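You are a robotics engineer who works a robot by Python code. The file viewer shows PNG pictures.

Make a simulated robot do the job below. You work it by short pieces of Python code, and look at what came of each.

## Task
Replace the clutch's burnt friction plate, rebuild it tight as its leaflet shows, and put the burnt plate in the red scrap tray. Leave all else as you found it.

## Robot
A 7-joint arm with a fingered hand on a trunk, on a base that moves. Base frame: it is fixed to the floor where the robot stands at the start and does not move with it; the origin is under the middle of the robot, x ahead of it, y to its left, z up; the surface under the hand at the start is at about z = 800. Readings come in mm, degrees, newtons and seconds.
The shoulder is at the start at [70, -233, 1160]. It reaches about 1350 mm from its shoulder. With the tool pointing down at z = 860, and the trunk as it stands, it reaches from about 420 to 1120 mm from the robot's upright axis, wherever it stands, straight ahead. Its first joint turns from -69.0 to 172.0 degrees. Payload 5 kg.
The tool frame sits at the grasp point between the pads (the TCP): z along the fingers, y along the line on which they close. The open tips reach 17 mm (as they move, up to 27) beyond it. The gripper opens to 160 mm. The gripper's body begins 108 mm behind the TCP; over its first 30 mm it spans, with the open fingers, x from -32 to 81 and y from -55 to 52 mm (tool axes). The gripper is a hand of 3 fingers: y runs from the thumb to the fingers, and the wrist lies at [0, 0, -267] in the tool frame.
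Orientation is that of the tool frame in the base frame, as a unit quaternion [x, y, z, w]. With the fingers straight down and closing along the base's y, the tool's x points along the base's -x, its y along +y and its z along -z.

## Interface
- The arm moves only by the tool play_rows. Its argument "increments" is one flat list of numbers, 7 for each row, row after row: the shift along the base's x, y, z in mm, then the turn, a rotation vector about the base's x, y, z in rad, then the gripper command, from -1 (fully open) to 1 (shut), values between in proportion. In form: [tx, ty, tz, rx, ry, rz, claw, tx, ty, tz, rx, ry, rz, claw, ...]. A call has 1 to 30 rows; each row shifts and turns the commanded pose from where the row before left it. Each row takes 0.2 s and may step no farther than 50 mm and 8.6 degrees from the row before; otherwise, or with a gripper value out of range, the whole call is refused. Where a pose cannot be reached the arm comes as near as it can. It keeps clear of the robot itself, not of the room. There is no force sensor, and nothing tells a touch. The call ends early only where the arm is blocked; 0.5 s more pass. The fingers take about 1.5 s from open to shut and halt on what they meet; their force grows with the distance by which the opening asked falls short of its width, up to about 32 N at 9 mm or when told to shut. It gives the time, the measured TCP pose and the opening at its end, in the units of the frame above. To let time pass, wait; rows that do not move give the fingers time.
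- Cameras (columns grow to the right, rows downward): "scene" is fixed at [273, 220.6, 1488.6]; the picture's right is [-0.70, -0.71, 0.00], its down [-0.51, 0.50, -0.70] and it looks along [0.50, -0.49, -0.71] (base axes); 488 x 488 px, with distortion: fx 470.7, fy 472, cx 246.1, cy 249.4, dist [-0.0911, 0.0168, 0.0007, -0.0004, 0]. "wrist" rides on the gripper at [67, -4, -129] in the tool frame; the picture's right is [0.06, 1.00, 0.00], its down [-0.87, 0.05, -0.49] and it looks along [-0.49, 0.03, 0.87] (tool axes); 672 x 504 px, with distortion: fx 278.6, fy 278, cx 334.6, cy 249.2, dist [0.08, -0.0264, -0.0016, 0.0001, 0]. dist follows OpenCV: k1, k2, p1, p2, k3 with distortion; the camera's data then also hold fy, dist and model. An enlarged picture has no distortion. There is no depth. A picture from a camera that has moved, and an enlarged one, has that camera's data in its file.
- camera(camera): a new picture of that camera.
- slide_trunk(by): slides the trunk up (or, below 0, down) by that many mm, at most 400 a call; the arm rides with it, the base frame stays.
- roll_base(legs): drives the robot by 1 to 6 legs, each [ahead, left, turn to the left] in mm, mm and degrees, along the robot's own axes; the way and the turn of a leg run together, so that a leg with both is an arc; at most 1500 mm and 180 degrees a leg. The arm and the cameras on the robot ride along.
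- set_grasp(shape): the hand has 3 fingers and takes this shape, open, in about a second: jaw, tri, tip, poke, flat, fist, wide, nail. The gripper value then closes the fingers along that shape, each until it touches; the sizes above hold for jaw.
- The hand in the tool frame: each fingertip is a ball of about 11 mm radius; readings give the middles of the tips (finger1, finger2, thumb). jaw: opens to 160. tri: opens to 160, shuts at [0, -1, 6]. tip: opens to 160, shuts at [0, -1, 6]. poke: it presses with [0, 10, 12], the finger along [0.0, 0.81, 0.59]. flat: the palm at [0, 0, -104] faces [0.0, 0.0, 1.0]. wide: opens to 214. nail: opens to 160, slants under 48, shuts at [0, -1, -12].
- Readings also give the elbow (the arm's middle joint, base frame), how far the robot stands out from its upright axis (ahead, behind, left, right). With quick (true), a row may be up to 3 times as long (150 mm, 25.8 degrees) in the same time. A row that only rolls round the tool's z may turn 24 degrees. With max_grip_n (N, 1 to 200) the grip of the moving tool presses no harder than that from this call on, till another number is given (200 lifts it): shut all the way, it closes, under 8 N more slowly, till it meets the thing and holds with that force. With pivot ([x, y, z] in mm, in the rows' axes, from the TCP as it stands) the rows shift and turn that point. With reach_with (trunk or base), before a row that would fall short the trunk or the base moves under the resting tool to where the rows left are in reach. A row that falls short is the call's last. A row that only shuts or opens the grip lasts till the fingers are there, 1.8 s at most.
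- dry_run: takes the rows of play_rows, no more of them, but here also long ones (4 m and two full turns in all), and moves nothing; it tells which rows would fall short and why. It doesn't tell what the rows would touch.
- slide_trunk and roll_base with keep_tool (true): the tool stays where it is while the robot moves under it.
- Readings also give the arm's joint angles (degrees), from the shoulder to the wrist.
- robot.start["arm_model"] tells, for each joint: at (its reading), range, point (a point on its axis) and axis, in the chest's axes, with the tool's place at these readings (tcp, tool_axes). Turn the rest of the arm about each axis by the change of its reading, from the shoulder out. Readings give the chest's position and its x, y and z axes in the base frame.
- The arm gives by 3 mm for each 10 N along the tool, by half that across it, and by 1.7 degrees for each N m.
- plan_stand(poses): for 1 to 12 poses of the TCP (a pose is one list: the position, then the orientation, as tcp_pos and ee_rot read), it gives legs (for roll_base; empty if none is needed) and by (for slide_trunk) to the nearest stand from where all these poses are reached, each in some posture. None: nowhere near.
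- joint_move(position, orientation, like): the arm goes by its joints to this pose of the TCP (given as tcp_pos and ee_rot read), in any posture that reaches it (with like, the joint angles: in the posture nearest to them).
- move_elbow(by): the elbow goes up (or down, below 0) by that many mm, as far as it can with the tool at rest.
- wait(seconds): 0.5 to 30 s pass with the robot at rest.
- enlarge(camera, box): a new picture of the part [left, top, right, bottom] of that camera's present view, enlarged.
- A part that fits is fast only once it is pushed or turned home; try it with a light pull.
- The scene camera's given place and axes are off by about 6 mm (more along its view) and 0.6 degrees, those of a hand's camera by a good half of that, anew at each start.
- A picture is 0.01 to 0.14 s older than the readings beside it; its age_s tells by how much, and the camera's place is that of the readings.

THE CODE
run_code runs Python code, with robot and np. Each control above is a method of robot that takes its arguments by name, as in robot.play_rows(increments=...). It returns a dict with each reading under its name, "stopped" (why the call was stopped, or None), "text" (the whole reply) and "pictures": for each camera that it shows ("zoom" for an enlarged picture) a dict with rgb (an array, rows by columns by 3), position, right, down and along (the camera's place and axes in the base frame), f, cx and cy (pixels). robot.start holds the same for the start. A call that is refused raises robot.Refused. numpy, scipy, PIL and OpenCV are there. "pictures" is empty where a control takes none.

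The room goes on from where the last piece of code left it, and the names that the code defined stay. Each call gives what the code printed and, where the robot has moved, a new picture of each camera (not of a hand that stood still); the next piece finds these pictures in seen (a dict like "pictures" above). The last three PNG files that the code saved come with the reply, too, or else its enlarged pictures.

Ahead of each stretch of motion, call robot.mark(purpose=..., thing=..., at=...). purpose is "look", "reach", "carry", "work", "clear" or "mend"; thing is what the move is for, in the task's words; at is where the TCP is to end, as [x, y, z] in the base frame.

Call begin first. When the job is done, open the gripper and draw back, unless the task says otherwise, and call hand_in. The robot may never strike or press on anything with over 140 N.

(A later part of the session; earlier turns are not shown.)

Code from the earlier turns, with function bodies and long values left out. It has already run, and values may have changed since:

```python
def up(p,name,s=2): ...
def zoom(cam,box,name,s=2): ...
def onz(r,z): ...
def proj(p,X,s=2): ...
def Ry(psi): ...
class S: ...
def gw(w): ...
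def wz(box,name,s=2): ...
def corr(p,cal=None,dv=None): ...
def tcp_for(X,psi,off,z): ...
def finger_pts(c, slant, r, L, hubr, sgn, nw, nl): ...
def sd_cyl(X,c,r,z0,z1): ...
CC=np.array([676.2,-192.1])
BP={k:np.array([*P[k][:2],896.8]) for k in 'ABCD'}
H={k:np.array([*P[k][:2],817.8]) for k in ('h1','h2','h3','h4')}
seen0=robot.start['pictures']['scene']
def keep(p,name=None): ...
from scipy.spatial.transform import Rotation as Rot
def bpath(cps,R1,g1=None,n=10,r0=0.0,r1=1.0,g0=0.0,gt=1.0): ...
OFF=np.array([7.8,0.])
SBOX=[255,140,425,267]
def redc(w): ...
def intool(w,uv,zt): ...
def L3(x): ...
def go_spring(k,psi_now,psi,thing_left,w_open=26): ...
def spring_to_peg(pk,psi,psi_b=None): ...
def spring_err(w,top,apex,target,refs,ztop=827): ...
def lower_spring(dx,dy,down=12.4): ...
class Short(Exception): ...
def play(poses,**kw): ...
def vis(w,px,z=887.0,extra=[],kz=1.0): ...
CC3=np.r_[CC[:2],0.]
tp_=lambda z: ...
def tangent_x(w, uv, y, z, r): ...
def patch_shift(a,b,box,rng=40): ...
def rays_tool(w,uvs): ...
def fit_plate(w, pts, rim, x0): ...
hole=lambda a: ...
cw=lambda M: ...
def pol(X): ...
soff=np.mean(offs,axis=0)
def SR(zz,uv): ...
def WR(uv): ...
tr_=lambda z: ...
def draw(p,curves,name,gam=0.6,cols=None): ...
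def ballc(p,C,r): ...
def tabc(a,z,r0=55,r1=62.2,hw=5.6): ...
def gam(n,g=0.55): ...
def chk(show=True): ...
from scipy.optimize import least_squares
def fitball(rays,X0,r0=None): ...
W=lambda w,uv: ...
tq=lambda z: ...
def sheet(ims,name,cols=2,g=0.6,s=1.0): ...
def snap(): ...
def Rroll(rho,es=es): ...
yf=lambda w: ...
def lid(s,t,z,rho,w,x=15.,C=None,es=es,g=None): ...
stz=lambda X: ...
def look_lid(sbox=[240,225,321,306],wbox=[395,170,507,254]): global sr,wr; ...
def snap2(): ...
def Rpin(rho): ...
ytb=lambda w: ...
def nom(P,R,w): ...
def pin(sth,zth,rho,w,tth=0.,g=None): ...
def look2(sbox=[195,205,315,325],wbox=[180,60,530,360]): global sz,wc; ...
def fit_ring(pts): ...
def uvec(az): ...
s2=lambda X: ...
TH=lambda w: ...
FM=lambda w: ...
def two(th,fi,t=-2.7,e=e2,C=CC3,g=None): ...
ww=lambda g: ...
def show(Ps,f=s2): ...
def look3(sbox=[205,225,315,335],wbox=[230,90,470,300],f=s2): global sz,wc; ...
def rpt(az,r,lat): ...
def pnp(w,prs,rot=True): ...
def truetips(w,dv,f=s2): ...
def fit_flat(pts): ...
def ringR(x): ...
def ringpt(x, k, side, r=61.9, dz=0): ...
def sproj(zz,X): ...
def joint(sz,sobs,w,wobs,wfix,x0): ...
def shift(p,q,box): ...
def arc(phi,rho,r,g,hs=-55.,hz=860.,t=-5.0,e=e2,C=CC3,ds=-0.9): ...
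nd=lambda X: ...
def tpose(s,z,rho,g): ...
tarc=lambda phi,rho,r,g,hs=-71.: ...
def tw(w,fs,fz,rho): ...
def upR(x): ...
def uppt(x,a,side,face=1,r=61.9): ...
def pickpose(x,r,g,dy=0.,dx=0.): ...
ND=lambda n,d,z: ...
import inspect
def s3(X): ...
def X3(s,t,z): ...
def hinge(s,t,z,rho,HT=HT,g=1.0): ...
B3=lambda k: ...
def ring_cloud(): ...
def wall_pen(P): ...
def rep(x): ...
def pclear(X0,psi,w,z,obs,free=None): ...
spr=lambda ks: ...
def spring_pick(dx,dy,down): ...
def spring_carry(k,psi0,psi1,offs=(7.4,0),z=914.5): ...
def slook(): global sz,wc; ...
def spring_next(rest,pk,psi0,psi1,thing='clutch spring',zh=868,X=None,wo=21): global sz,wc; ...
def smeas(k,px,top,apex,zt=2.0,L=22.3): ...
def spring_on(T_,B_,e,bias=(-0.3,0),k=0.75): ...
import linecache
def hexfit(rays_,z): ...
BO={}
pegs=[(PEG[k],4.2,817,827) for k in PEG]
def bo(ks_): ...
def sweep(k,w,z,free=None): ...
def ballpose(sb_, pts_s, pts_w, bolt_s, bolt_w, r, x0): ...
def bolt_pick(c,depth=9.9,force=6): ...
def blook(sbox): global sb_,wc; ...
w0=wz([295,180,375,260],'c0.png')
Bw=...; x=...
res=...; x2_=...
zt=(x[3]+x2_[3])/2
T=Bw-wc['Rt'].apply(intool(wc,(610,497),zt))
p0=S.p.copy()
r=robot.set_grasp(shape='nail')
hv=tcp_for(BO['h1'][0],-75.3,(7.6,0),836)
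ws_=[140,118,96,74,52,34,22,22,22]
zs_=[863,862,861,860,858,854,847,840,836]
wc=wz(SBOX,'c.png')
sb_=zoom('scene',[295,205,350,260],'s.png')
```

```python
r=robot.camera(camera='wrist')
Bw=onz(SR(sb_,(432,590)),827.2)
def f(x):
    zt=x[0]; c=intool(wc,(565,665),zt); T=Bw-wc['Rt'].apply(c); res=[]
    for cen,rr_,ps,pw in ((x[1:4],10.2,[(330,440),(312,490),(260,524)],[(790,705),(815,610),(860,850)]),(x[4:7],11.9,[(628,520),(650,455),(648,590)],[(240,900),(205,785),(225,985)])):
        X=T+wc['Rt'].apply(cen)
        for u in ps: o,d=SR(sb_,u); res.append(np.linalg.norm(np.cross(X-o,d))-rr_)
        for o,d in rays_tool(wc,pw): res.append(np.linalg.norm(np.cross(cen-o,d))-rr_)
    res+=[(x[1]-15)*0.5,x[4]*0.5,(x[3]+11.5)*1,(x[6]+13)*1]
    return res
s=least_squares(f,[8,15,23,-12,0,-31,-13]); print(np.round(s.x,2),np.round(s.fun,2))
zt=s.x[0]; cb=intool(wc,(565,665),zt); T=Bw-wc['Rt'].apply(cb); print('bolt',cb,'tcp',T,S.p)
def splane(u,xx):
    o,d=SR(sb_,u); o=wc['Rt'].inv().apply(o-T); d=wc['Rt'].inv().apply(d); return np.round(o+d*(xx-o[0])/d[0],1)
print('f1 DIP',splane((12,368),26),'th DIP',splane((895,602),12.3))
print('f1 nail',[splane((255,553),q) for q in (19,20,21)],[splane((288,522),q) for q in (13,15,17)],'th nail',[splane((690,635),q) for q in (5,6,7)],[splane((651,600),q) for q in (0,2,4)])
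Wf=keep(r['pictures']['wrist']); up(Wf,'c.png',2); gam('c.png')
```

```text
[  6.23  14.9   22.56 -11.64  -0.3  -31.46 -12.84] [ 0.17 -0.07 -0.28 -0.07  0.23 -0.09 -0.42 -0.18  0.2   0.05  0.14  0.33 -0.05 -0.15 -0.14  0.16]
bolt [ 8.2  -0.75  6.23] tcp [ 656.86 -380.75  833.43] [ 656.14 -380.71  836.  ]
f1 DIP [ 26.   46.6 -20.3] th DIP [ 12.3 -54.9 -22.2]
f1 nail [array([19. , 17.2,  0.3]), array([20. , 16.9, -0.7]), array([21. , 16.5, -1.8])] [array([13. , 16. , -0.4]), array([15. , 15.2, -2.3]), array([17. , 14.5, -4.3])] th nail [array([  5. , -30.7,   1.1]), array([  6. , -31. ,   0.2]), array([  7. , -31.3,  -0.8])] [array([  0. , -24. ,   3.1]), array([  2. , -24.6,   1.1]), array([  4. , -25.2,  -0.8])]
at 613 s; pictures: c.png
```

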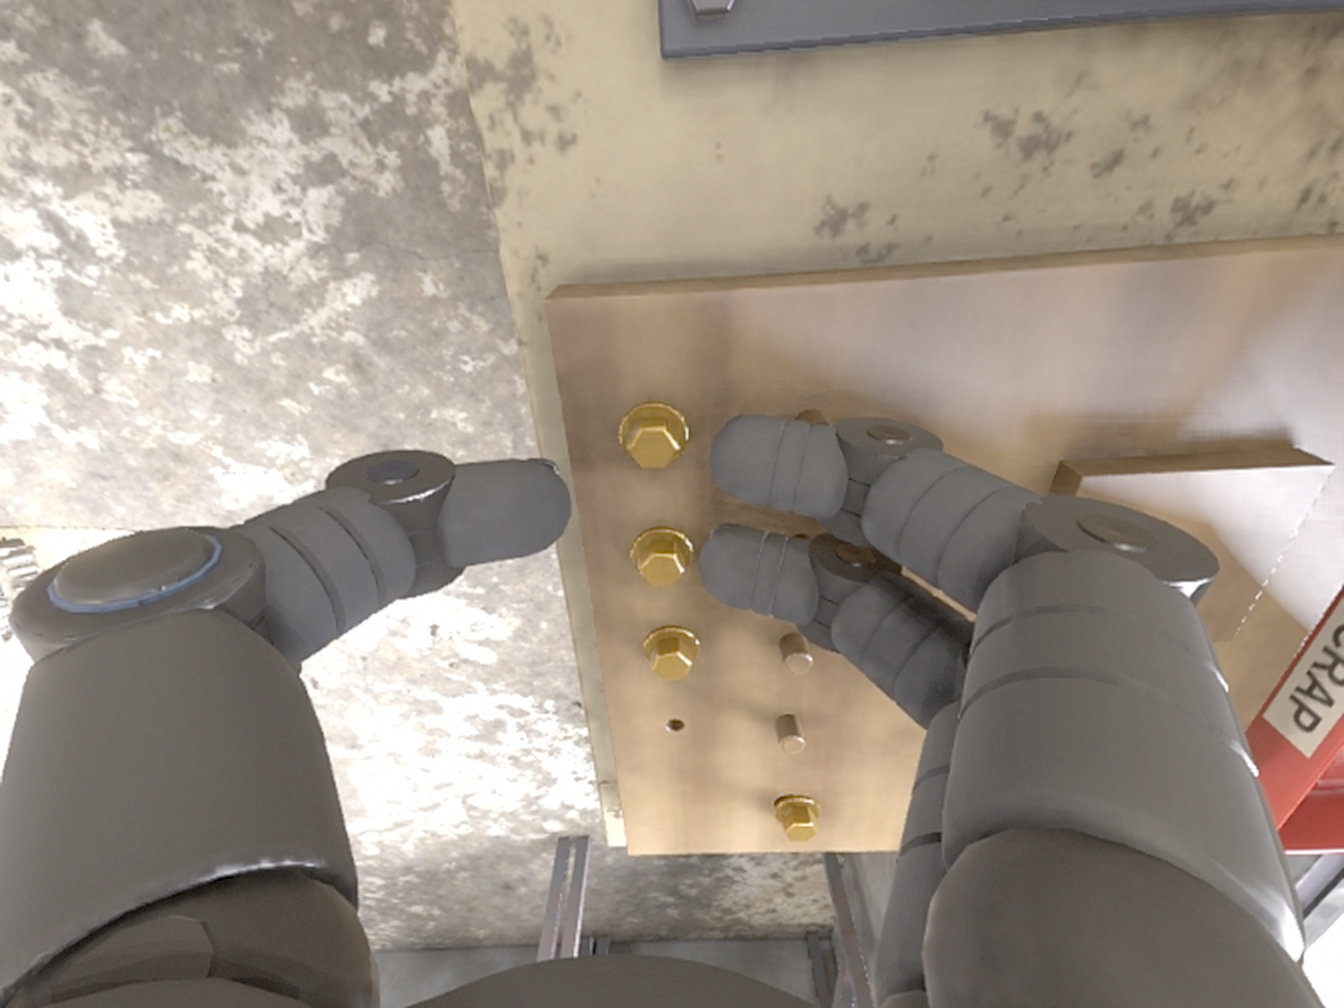

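```python
def nail_pts(y1,y2,yt):
    out={}
    for nm,c,sl,r_,L,hr,sg,nw,nl in (('f1',[15,y1,-11.6],71,10.6,25.5,11,1,6.5,6),('f2',[-15,y2,-11.6],71,10.6,25.5,11,1,6.5,6),('th',[0,yt,-12.9],69,11.9,25,12.3,-1,7.5,6.5)):
        a,b=finger_pts(np.array(c,float),sl,r_,L,hr,sg,nw,nl); out[nm]=np.r_[a,b]
    return out
def nclear(X0,psi,z,obs,cfgs=((23,23,-31),(19,19,-22),(15,5,-15))):
    R=Ry(psi);p=tcp_for(X0,psi,(7.6,0),z); m=(99,'')
    for cfg in cfgs:
        for nm,X in nail_pts(*cfg).items():
            X=R.apply(X)+p
            for (c,r,z0,z1) in obs:
                d=sd_cyl(X,np.array(c[:2]),r,z0,z1).min()
                if d<m[0]: m=(round(float(d),1),nm)
    return m
for k,oth in (('h1',['h2','h3']),('h2',['h3']),('h3',[]),('hb',[]),('h3',['h1','h2'])):
    print(k,oth,round(BO[k][1]+30.6),{a:nclear(BO[k][0],a,818.3,pegs+bo(oth)) for a in range(-105,130,15)})
def cobs(k,st):
    o=[(CC,7.9,879,887.8),(CC,14,870,879.3)]
    for j in 'ABCD':
        if j==k: continue
        o.append((BP[j],8.4,866,888.6))
        if st.get(j) is not None: o+=[(BP[j],6.9,888,896.8+st[j]),(BP[j],9.5,887+st[j],888.8+st[j])]
    return o
for k,st in (('A',dict(B=0,D=0)),('C',dict(B=0,D=0,A=5.2))):
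    print(k,{a:nclear(BP[k],a,892.6,cobs(k,st),cfgs=((19,19,-22),(15,5,-15))) for a in range(-105,30,10)})
for z in (892.5,890,888.5,887.5): print('D alone',z,min(nclear(BP['D'],a,z,cobs('D',{}),cfgs=((15,5,-15),)) for a in range(-70,240,10)))
```

```text
h1 ['h2', 'h3'] 45 {-105: (-5.2, 'f2'), -90: (-1.7, 'f2'), -75: (-2.1, 'f1'), -60: (0.2, 'f1'), -45: (-1.9, 'f2'), -30: (-3.1, 'f2'), -15: (-1.6, 'th'), 0: (-5.3, 'th'), 15: (-5.0, 'th'), 30: (-1.8, 'th'), 45: (0.9, 'th'), 60: (0.4, 'th'), 75: (0.9, 'th'), 90: (-3.2, 'th'), 105: (-3.7, 'th'), 120: (0.9, 'th')}
h2 ['h3'] 45 {-105: (-4.8, 'f2'), -90: (-1.5, 'f2'), -75: (-1.5, 'f1'), -60: (0.2, 'f2'), -45: (-3.0, 'f2'), -30: (-3.3, 'f2'), -15: (-0.6, 'th'), 0: (-5.3, 'th'), 15: (-5.0, 'th'), 30: (-2.3, 'th'), 45: (0.9, 'th'), 60: (0.7, 'th'), 75: (1.0, 'th'), 90: (-3.6, 'th'), 105: (-2.6, 'th'), 120: (0.9, 'th')}
h3 [] 60 {-105: (0.9, 'f1'), -90: (-1.9, 'f1'), -75: (-1.6, 'f1'), -60: (0.2, 'f2'), -45: (-3.0, 'f2'), -30: (-3.3, 'f2'), -15: (-0.9, 'f2'), 0: (-0.1, 'f2'), 15: (0.2, 'f2'), 30: (8.6, 'f2'), 45: (0.9, 'th'), 60: (0.7, 'th'), 75: (0.9, 'th'), 90: (-3.6, 'th'), 105: (-3.0, 'th'), 120: (0.9, 'th')}
hb [] 50 {-105: (28.6, 'th'), -90: (36.9, 'th'), -75: (35.2, 'f1'), -60: (30.8, 'f1'), -45: (26.7, 'f1'), -30: (21.2, 'f1'), -15: (12.1, 'f1'), 0: (1.3, 'f1'), 15: (-0.0, 'f1'), 30: (0.2, 'f1'), 45: (0.2, 'f2'), 60: (-1.3, 'f2'), 75: (0.8, 'f2'), 90: (7.4, 'f2'), 105: (12.7, 'f2'), 120: (14.6, 'f2')}
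h3 ['h1', 'h2'] 60 {-105: (0.9, 'f1'), -90: (-1.9, 'f1'), -75: (-1.6, 'f1'), -60: (0.2, 'f2'), -45: (-3.0, 'f2'), -30: (-3.3, 'f2'), -15: (-0.9, 'f2'), 0: (-3.3, 'f1'), 15: (-3.9, 'f1'), 30: (-0.9, 'f1'), 45: (-3.3, 'f2'), 60: (-5.1, 'f2'), 75: (-4.8, 'f2'), 90: (-3.6, 'th'), 105: (-3.0, 'th'), 120: (0.9, 'th')}
A {-105: (0.8, 'th'), -95: (-1.9, 'th'), -85: (-1.3, 'th'), -75: (-0.7, 'th'), -65: (1.6, 'th'), -55: (4.6, 'th'), -45: (7.0, 'th'), -35: (10.3, 'f1'), -25: (7.4, 'f1'), -15: (5.8, 'f1'), -5: (5.5, 'f1'), 5: (4.6, 'f1'), 15: (3.6, 'f1'), 25: (3.3, 'f1')}
C {-105: (-5.0, 'f2'), -95: (-3.5, 'f2'), -85: (-1.6, 'f2'), -75: (-1.2, 'f2'), -65: (0.5, 'f2'), -55: (3.0, 'th'), -45: (3.0, 'th'), -35: (3.0, 'th'), -25: (2.1, 'th'), -15: (-0.6, 'th'), -5: (-3.2, 'th'), 5: (-3.9, 'th'), 15: (-3.9, 'th'), 25: (-1.9, 'th')}
D alone 892.5 (3.1, 'f2')
D alone 890 (0.6, 'f2')
D alone 888.5 (-0.9, 'f2')
D alone 887.5 (-1.9, 'f2')
at 613 s; pictures: none, as the robot has not moved
```

```python
Xb=S.p+S.R.apply(cb)   # bolt head in commanded coordinates
rows=[(tcp_for(Xb,-75.3+15.3*f,(7.6,0),836-5*f),Ry(-75.3+15.3*f),gw(13)) for f in (0.3,0.75,1)]
play(rows)
wc=wz(SBOX,'c.png'); gam('c.png'); sb_=zoom('scene',[295,205,350,260],'s.png'); gam('s.png')
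```

```text
t 613.9 tcp [655.8, -380.6, 830.7] err [-1.33 -1.05 -0.3 ] rot err [ 0.17  0.3  -0.16] w 13.9 stop None
   tips [[14.9, 16.7, -11.8], [-15.2, 16.5, -11.7], [0.2, -19.5, -14.3]] j [121.9, 55.2, -129.2, 117.8, -71.3, 9.9, 118.3]
at 614 s; pictures: scene, wrist, c.png, s.png
```

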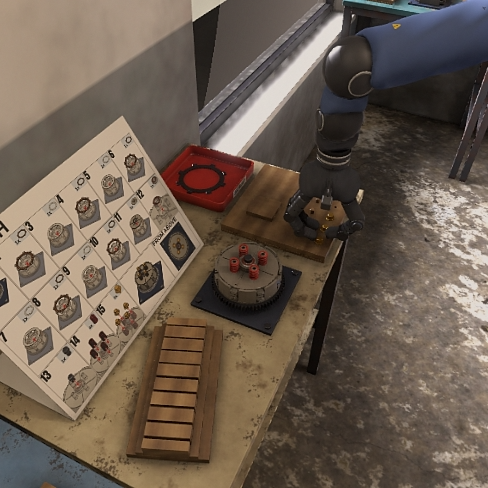

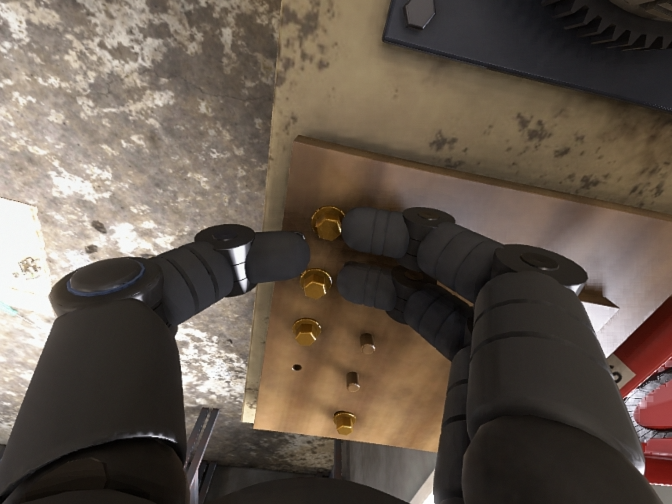

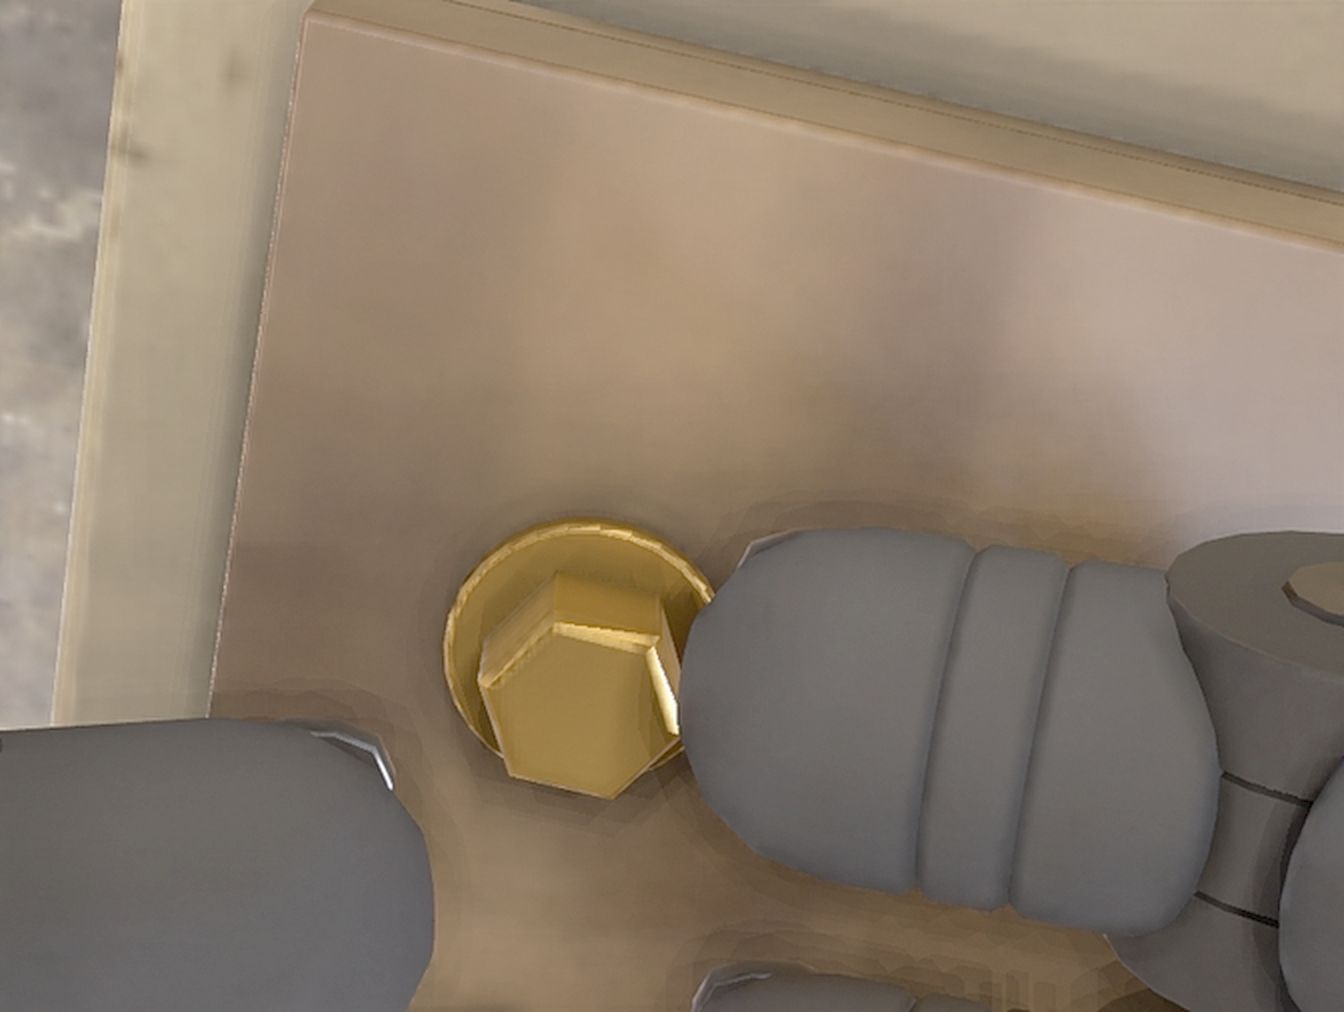

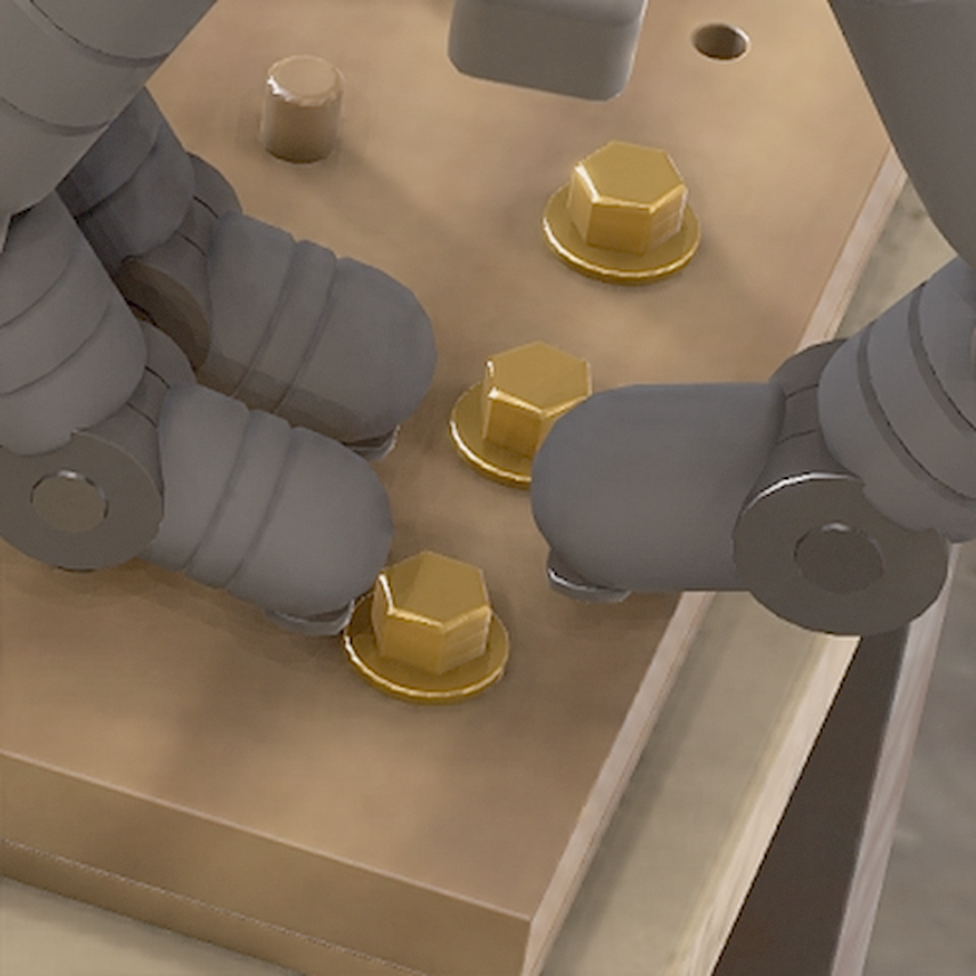

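```python
def depthfit(bs,bw,f1s,f1w,ths,thw,z1=-11.7,zt_=-13.6):
    Bw=onz(SR(sb_,bs),827.2)
    def f(x):
        c=intool(wc,bw,x[0]); T=Bw-wc['Rt'].apply(c); res=[]
        for cen,rr_,ps,pw in ((x[1:4],10.2,f1s,f1w),(x[4:7],11.9,ths,thw)):
            X=T+wc['Rt'].apply(cen)
            for u in ps: o,d=SR(sb_,u); res.append(np.linalg.norm(np.cross(X-o,d))-rr_)
            for o,d in rays_tool(wc,pw): res.append(np.linalg.norm(np.cross(cen-o,d))-rr_)
        return res+[(x[1]-15)*0.5,x[4]*0.5,x[3]-z1,x[6]-zt_]
    s=least_squares(f,[3,15,18,-12,0,-20,-13]); print(np.round(s.x,2),np.round(s.fun,2)); return intool(wc,bw,s.x[0]),s.x
cb,xx=depthfit((432,590),(584,711),[(393,530),(372,480),(378,582)],[(680,700),(706,607),(745,835)],[(531,490),(555,420),(549,548)],[(435,915),(400,795),(420,995)])
print(cb)
def nail_pick(c,yt=-0.8,depth=-9.3):
    p0=S.p.copy(); d=S.R.apply([c[0]-7.6,c[1]-yt,0]); down=c[2]-depth
    rows=[(p0+d*min(1,3*f)+[0,0,-down*f],S.R,S.g) for f in (0.25,0.7,1)]; rows.append((rows[-1][0],S.R,1.0))
    play(rows,max_grip_n=5); print('width',S.last['width'])
assert -1<cb[2]<4
nail_pick(cb)
w0=wz([295,190,375,270],'c0.png'); gam('c0.png')
robot.mark(purpose='carry',thing='clutch bolt',at=L3(tcp_for(BP['D'],-50,OFF,893)))
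p0=S.p.copy(); play([(p0+[0,0,dz],S.R,1.0) for dz in (2,5.5)])
wc=wz([295,190,375,270],'c.png'); gam('c.png'); sb_=zoom('scene',[300,215,340,255],'s.png'); gam('s.png')
```

```text
[  0.4   15.27  15.98 -11.63  -0.18 -19.67 -13.64] [ 0.37 -0.06  0.32 -0.26 -0.28 -0.18 -0.37 -0.08 -0.23  0.12  0.33  0.23  0.13 -0.09  0.07 -0.04]
[7.73 0.63 0.4 ]
t 615.9 tcp [658.1, -379.5, 821.5] err [-0.2  -0.78  0.2 ] rot err [ 0.17  0.3  -0.16] w 3.8 stop None
   tips [[15.1, 13.1, -10.8], [-15.2, 9.2, -13.2], [-0.8, -15.4, -13.6]] j [121.0, 55.1, -129.2, 117.6, -70.8, 9.2, 118.4]
width 3.8
t 616.6 tcp [658.3, -378.8, 825.9] err [-0.   -0.08 -0.9 ] rot err [ 0.17  0.3  -0.16] w 2.9 stop None
   tips [[15.1, 13.1, -10.8], [-15.2, 9.2, -13.2], [0.6, -13.3, -13.2]] j [121.3, 55.1, -128.9, 117.5, -71.2, 9.7, 118.4]
at 617 s; pictures: scene, wrist, c0.png, c.png, s.png
```

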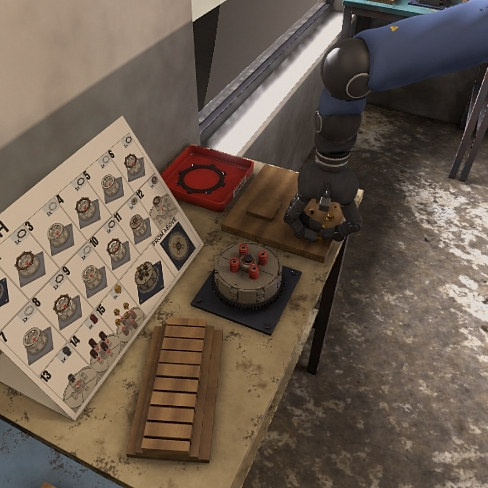

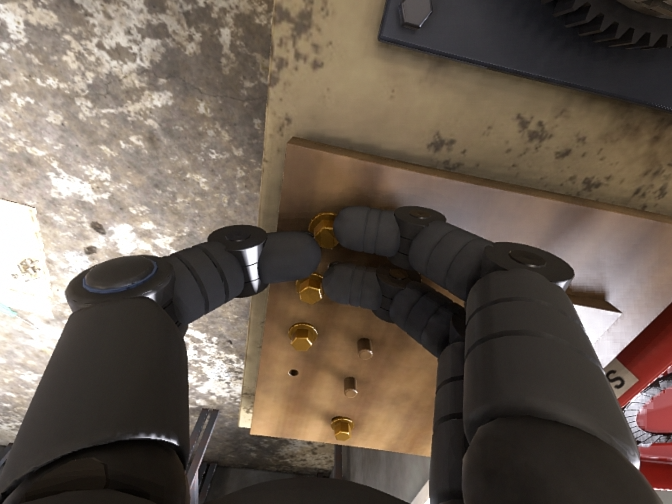

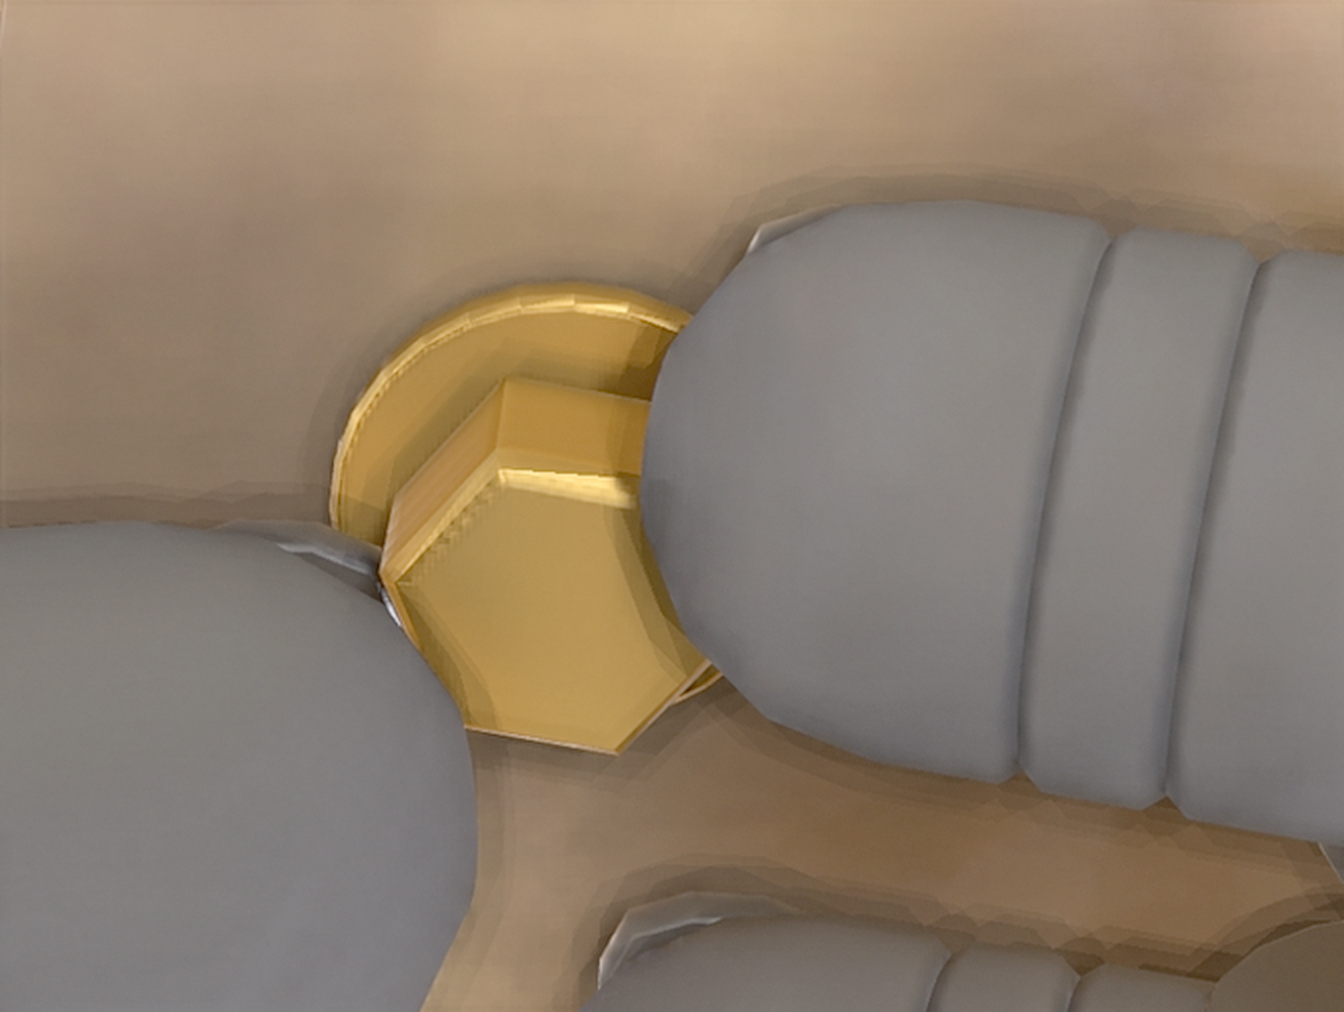

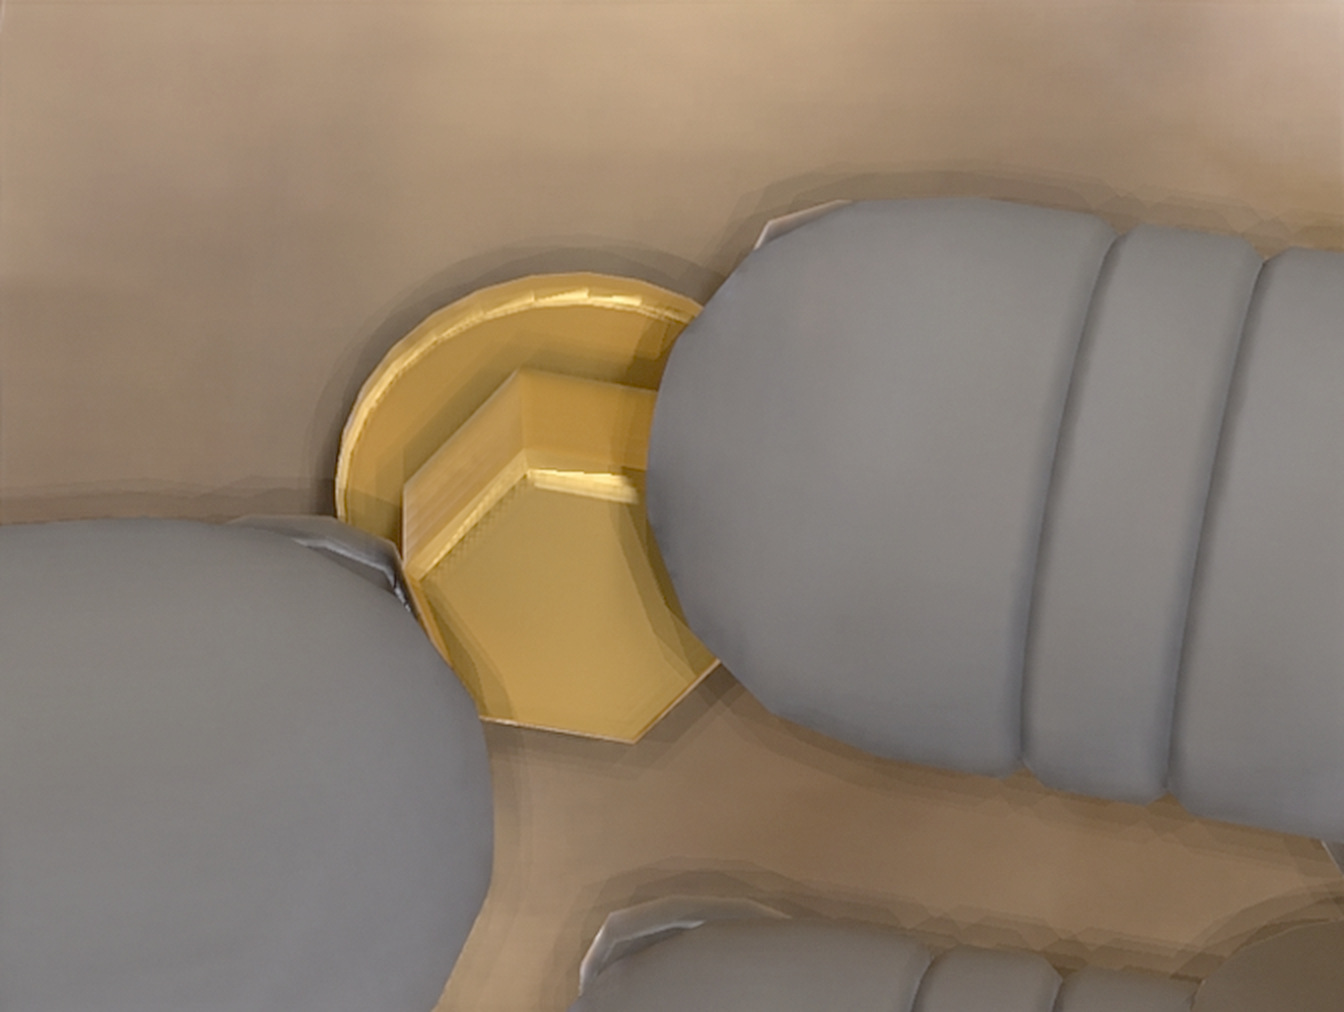

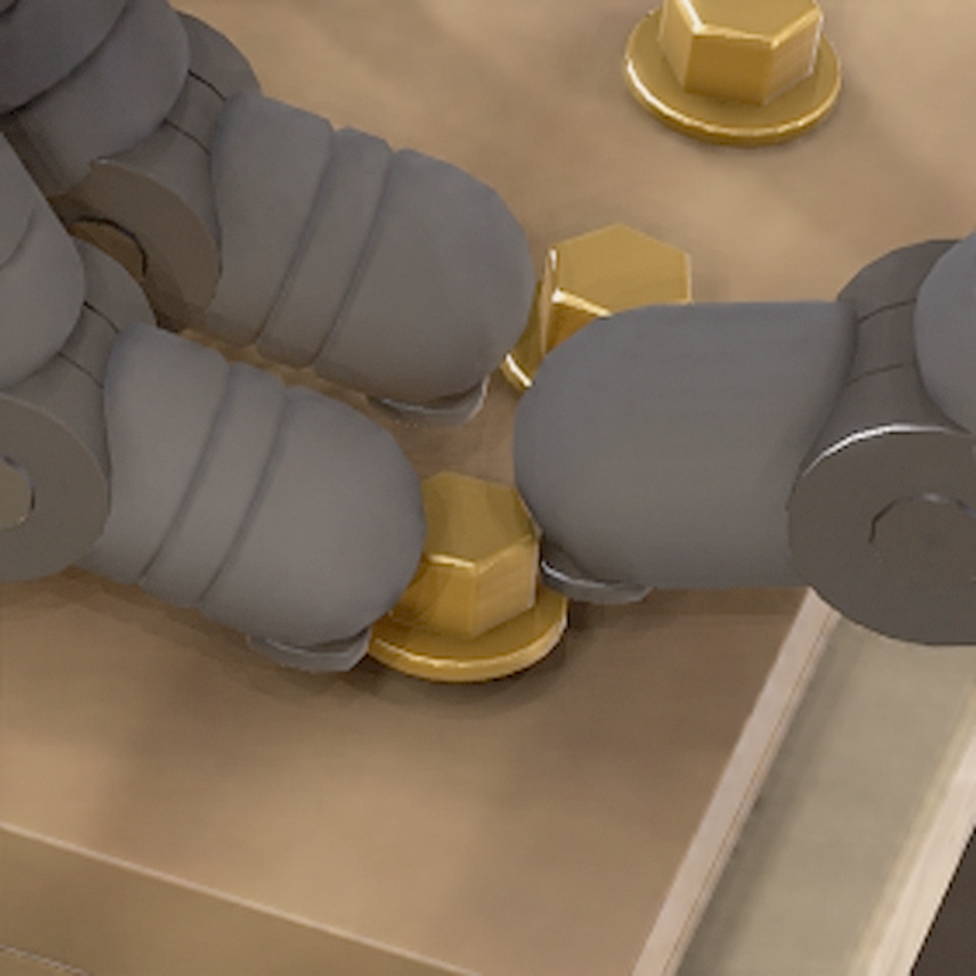

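```python
p0=S.p.copy(); play([(p0+[0,0,dz],S.R,1.0) for dz in (2,6,11)])
w1=wc; wc=wz([295,190,375,270],'c.png'); gam('c.png'); sb_=zoom('scene',[305,215,340,250],'s.png'); gam('s.png')
```

```text
t 617.7 tcp [658.2, -379.2, 837.7] err [-0.1  -0.48 -0.1 ] rot err [ 0.17  0.3  -0.16] w 2.9 stop None
   tips [[15.1, 13.1, -10.8], [-15.2, 9.2, -13.2], [0.6, -13.3, -13.2]] j [122.1, 55.2, -128.4, 117.7, -72.1, 10.4, 118.5]
at 618 s; pictures: scene, wrist, c.png, s.png
```

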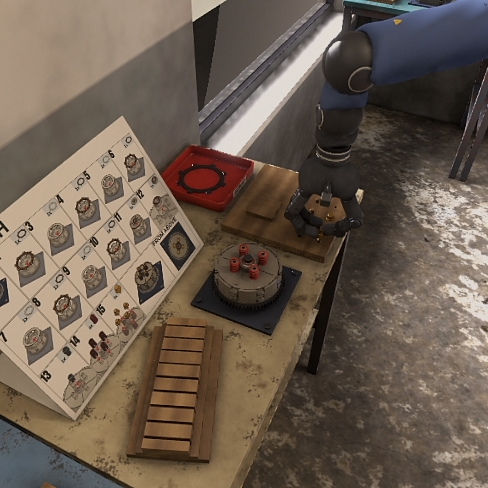

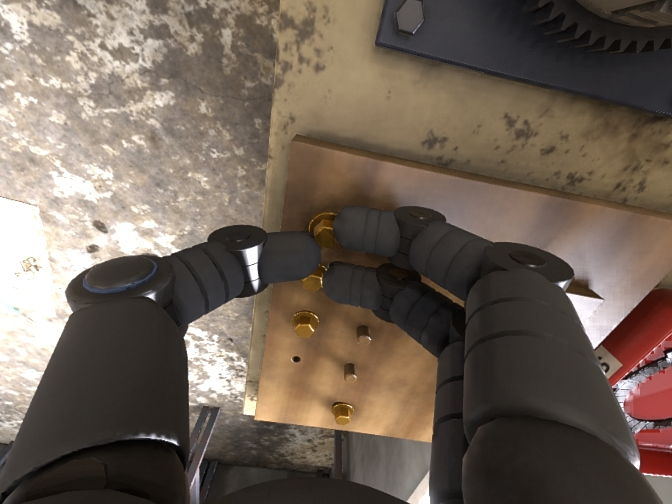

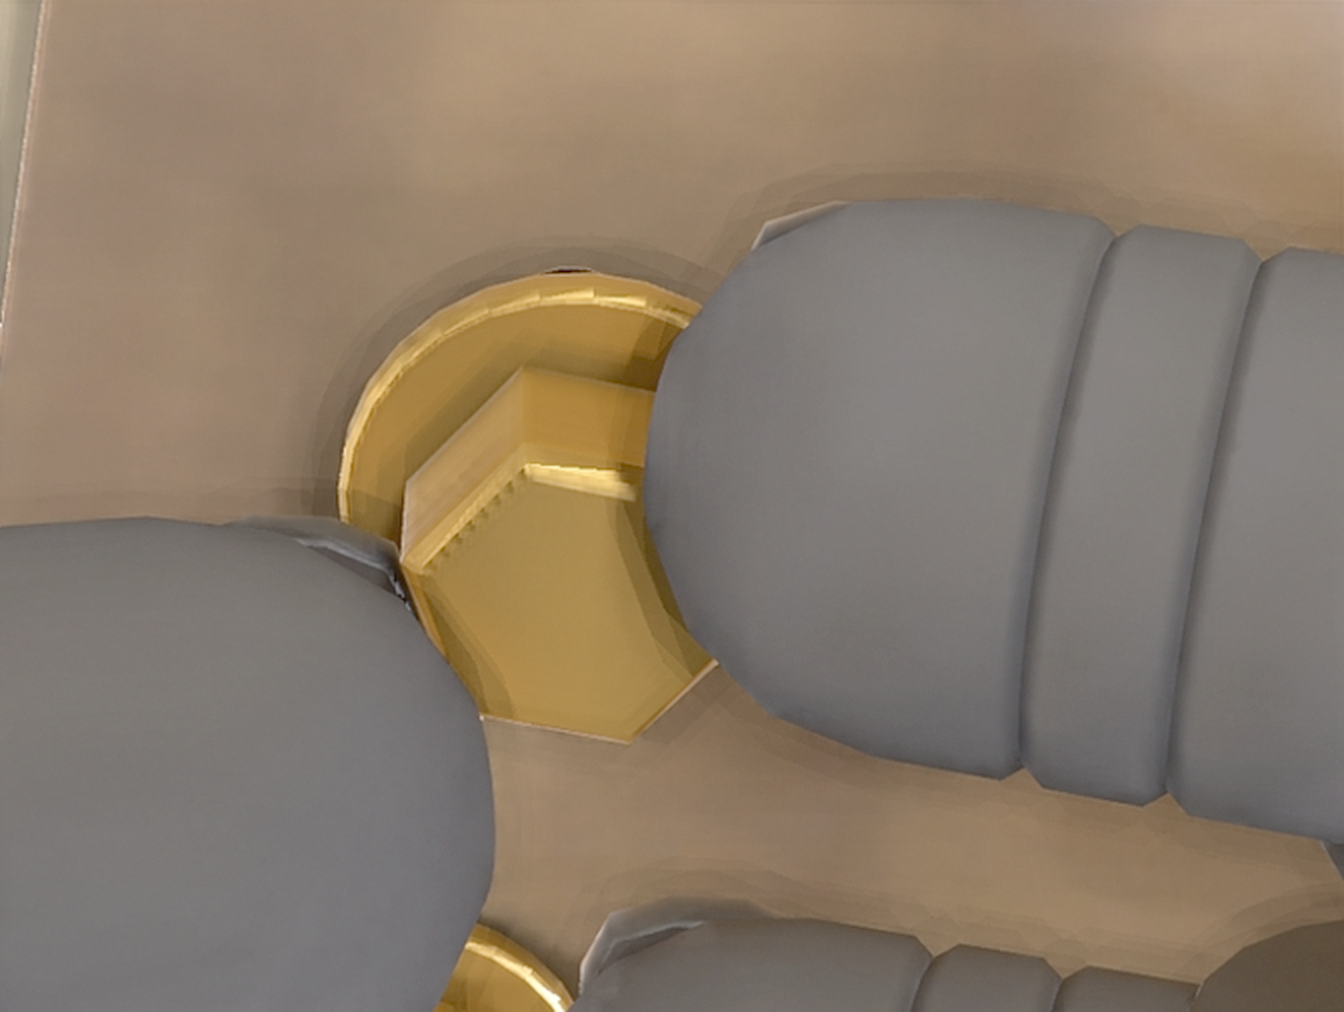

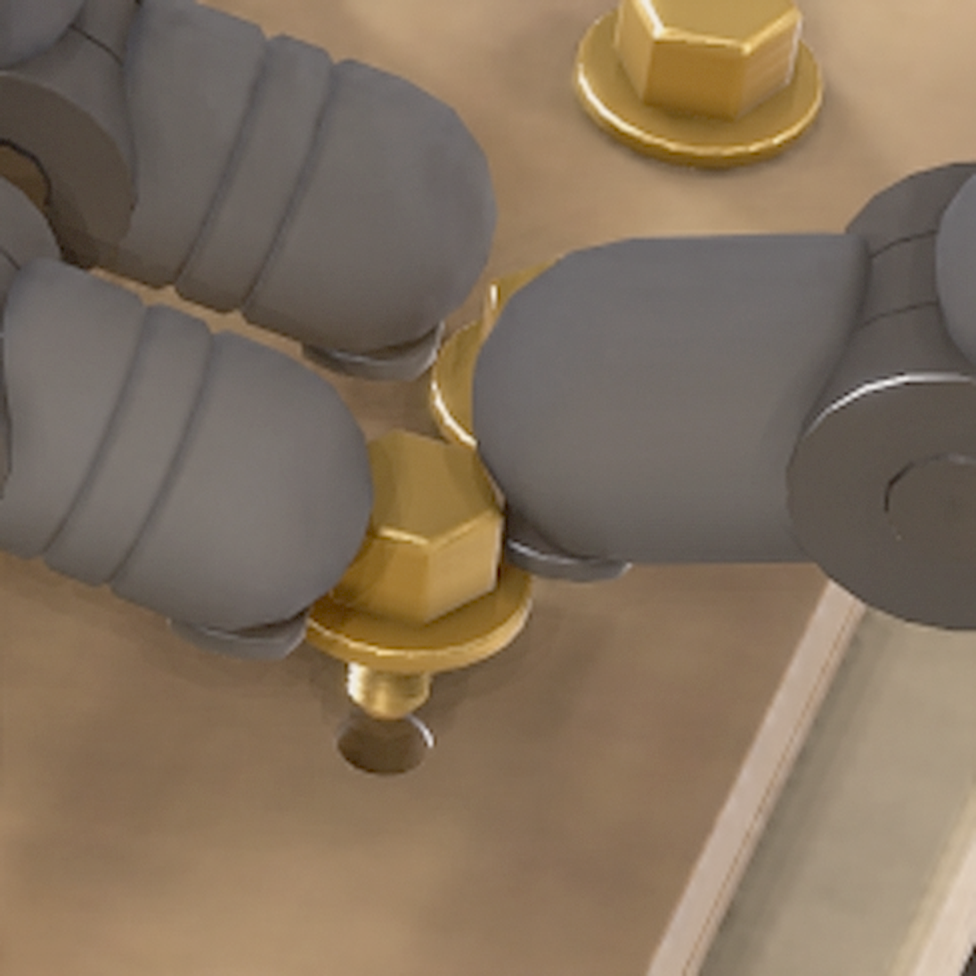

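```python
def bR(x): return Rot.from_rotvec(np.radians([x[3],x[4],0]))
def bpt(x,k,h,r=6.93):   # hex corner k, h mm below the top, in the tool frame
    a=np.radians(x[5]+60*k); return x[:3]+bR(x).apply([r*np.cos(a),r*np.sin(a),h])
def bfit(wobs,sobs,sref_,wref=[],x0=(7.6,0,-8,0,0,-20),s_=None,w_=None,wrim=[],srim=[]):
    s_=sb_ if s_ is None else s_; w_=wc if w_ is None else w_
    Rt=w_['Rt']; sshift=np.zeros(3)
    if sref_ is not None:
        o,d=SR(s_,sref_[0]); v=np.array(sref_[1])-o; sshift=v-(v@d)*d
    wr=rays_tool(w_,[o[0] for o in wobs]); wrr=rays_tool(w_,[o[0] for o in wrim]) if wrim else []
    def cross(X,o,d): v=X-o; return v-(v@d)*d
    def rimres(x,o,d,h,r):
        n=bR(x).apply([0,0,1.]); c=x[:3]+n*h; X=o+d*((c-o)@n)/(d@n); return np.linalg.norm(X-c)-r
    def f(x):
        T=w_['tcp']+x[6:9]; res=[]
        for (o,d),(_,k) in zip(wr,wobs): res+=list(cross(bpt(x,*k),o,d)/0.15)
        for (o,d),(_,k) in zip(wrr,wrim): res.append(rimres(x,o,d,*k)/0.15)
        for u,k in sobs:
            o,d=SR(s_,u); res+=list(cross(T+Rt.apply(bpt(x,*k)),o+sshift,d)/0.25)
        for u,k in srim:
            o,d=SR(s_,u); res.append(rimres(x,Rt.inv().apply(o+sshift-T),Rt.inv().apply(d),*k)/0.3)
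        for ww_,u,X in wref:
            o,d=W(ww_,u); res+=list(cross(np.array(X),o+x[6:9],d)/0.15)
        res+=list(x[6:9]/2.0); res.append((x[2]-x0[2])/1.5)
        return res
    s=least_squares(f,np.r_[x0,0,0,0]); x=s.x; tip=bpt(x,0,20.6,0)
    print('top',np.round(x[:3],2),'tilt',np.round(x[3:5],1),'spin %.0f'%x[5],'tip',np.round(tip,2),'dv',np.round(x[6:],2),'rms %.2f'%np.sqrt(np.mean(np.square(s.fun))))
    return x
def bdraw(x,name='o.png',w_=None,s_=None):
    s_=sb_ if s_ is None else s_; w_=wc if w_ is None else w_
    T=w_['tcp']; Rt=w_['Rt']
    cs=[[bpt(x,k,h) for k in range(7)] for h in (0.6,8)]+[[bpt(x,k/6,h,r) for k in range(37)] for h,r in ((9.6,9.4),(19.6,3))]
    draw(corr(w_),[T+Rt.apply(np.array(c)) for c in cs],'ow.png')
    q=dict(s_); q['position']=np.array(s_['position'])+soff
    draw(q,[T+x[6:9]+Rt.apply(np.array(c)) for c in cs],'os.png')
xb=bfit([((526,464),(0,0.6)),((401,560),(-1,0.6)),((630,742),(3,0.6)),((524,366),(0,8)),((405,481),(-1,8))],
        [((429,545),(0,0.6)),((502,517),(-1,0.6)),((401,431),(3,0.3)),((424,622),(0,8)),((497,590),(-1,8)),((389,689),(0,19.6,0))],((385,742),H['h1']),
        wrim=[((570,272),(9.6,9.4)),((338,490),(9.0,9.4))])
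bdraw(xb)
```

```text
top [ 6.66  0.25 -7.12] tilt [2.6 4.8] spin -19 tip [ 8.37 -0.68 13.39] dv [-0.41 -0.47 -0.66] rms 0.96
at 618 s; pictures: ow.png, os.png
```

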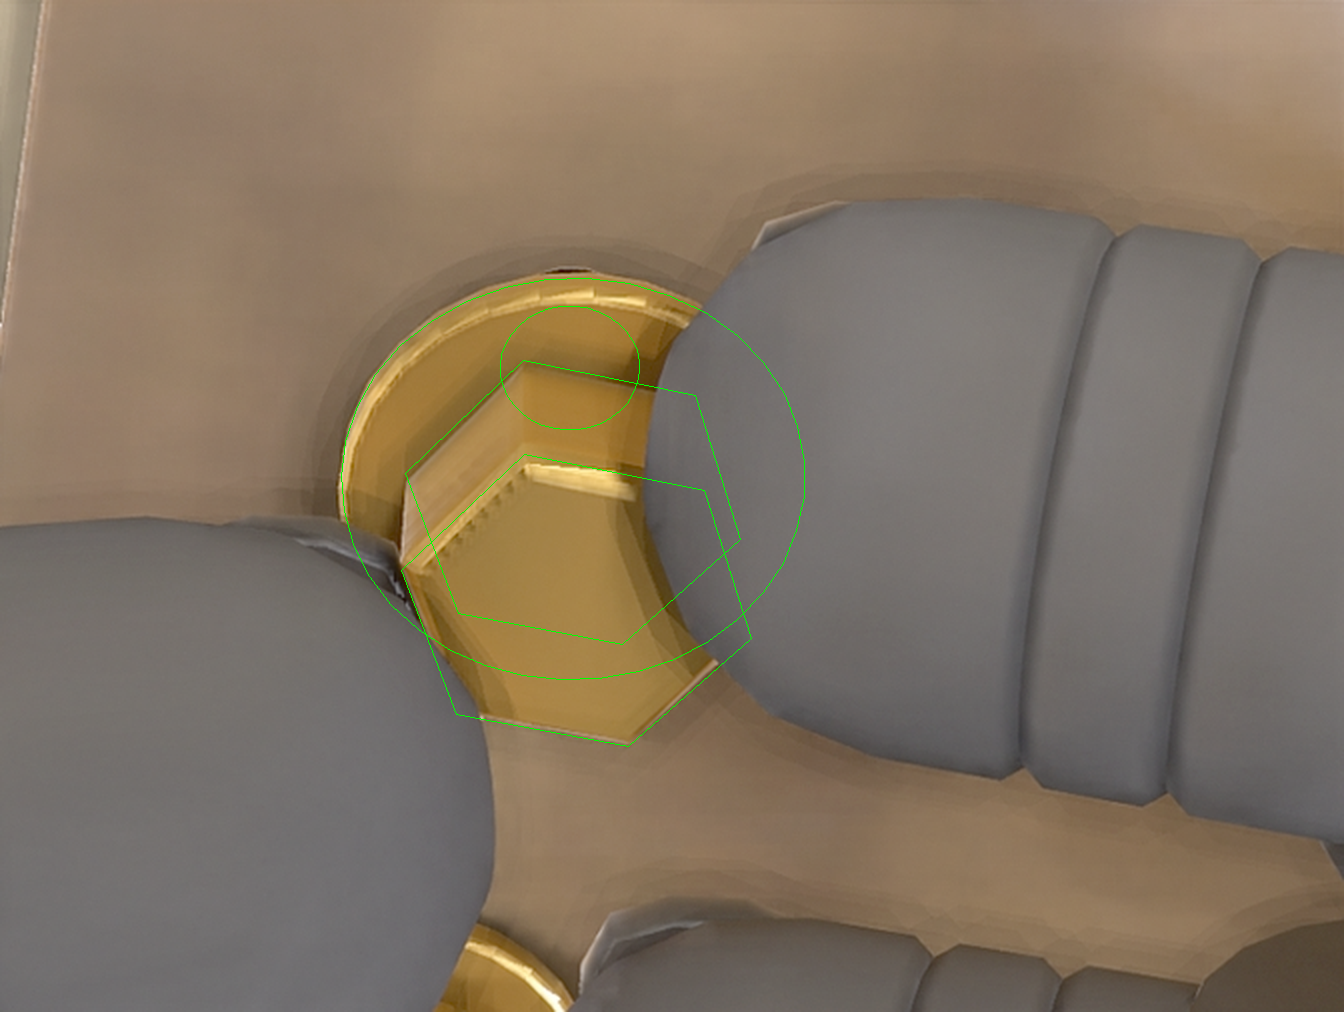

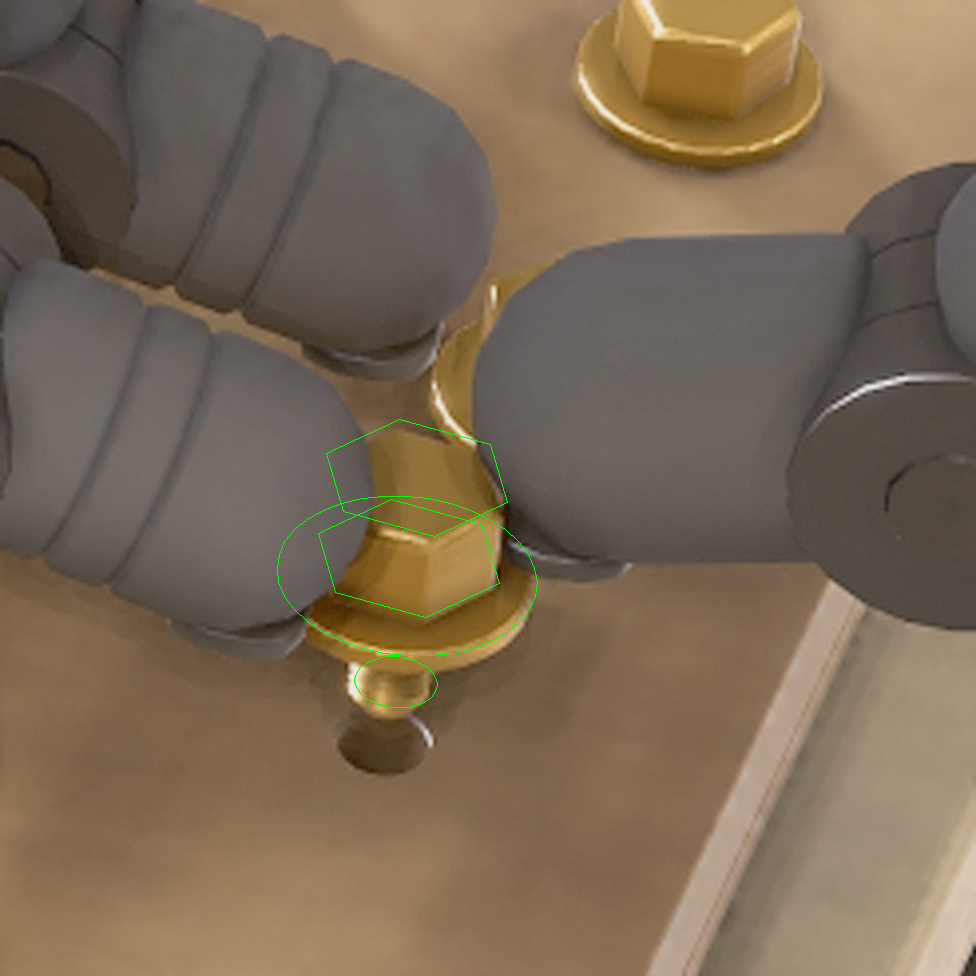

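```python
def bolt_carry(k,psi,x,gap=4.0):
    R1=Ry(psi)*bR(x).inv(); tip=bpt(x,0,20.6,0)
    hv=B3(k)+[0,0,gap]-R1.apply(tip); p0=S.p.copy()
    Ps=bpath([p0+[0,0,85],hv+[0,-70,35],hv+[0,0,28],hv],R1,n=14,r0=0.1,r1=0.8)
    print([(round(np.linalg.norm((p+R.apply(tip))[:2]-CC3[:2])),round((p+R.apply(tip))[2])) for p,R,g in Ps])
    play(Ps,quick=True)
def clook(k):
    global wc,sb_,wv
    u,v=proj(corr(seen0),B3(k)+[0,0,8],1)[0]
    wv=wz([235,100,425,290],'v.png'); gam('v.png')
    wc=wz([295,190,375,270],'c.png'); gam('c.png'); sb_=zoom('scene',[int(u)-17,int(v)-17,int(u)+18,int(v)+18],'s.png'); gam('s.png')
bolt_carry('D',-55,xb); clook('D')
```

```text
[(180, 837), (176, 852), (166, 868), (150, 884), (129, 896), (104, 906), (79, 912), (55, 914), (37, 913), (27, 910), (25, 905), (26, 900), (27, 895), (27, 891)]
t 621.0 tcp [655.5, -186.9, 905.0] err [-0.28  0.22 -0.06] rot err [ 0.14 -0.01 -0.13] w 2.9 stop None
   tips [[15.1, 13.1, -10.8], [-15.2, 9.2, -13.2], [0.6, -13.3, -13.2]] j [123.5, 37.6, -120.0, 123.7, -70.5, 11.8, 137.2]
at 621 s; pictures: scene, wrist, v.png, c.png, s.png
```

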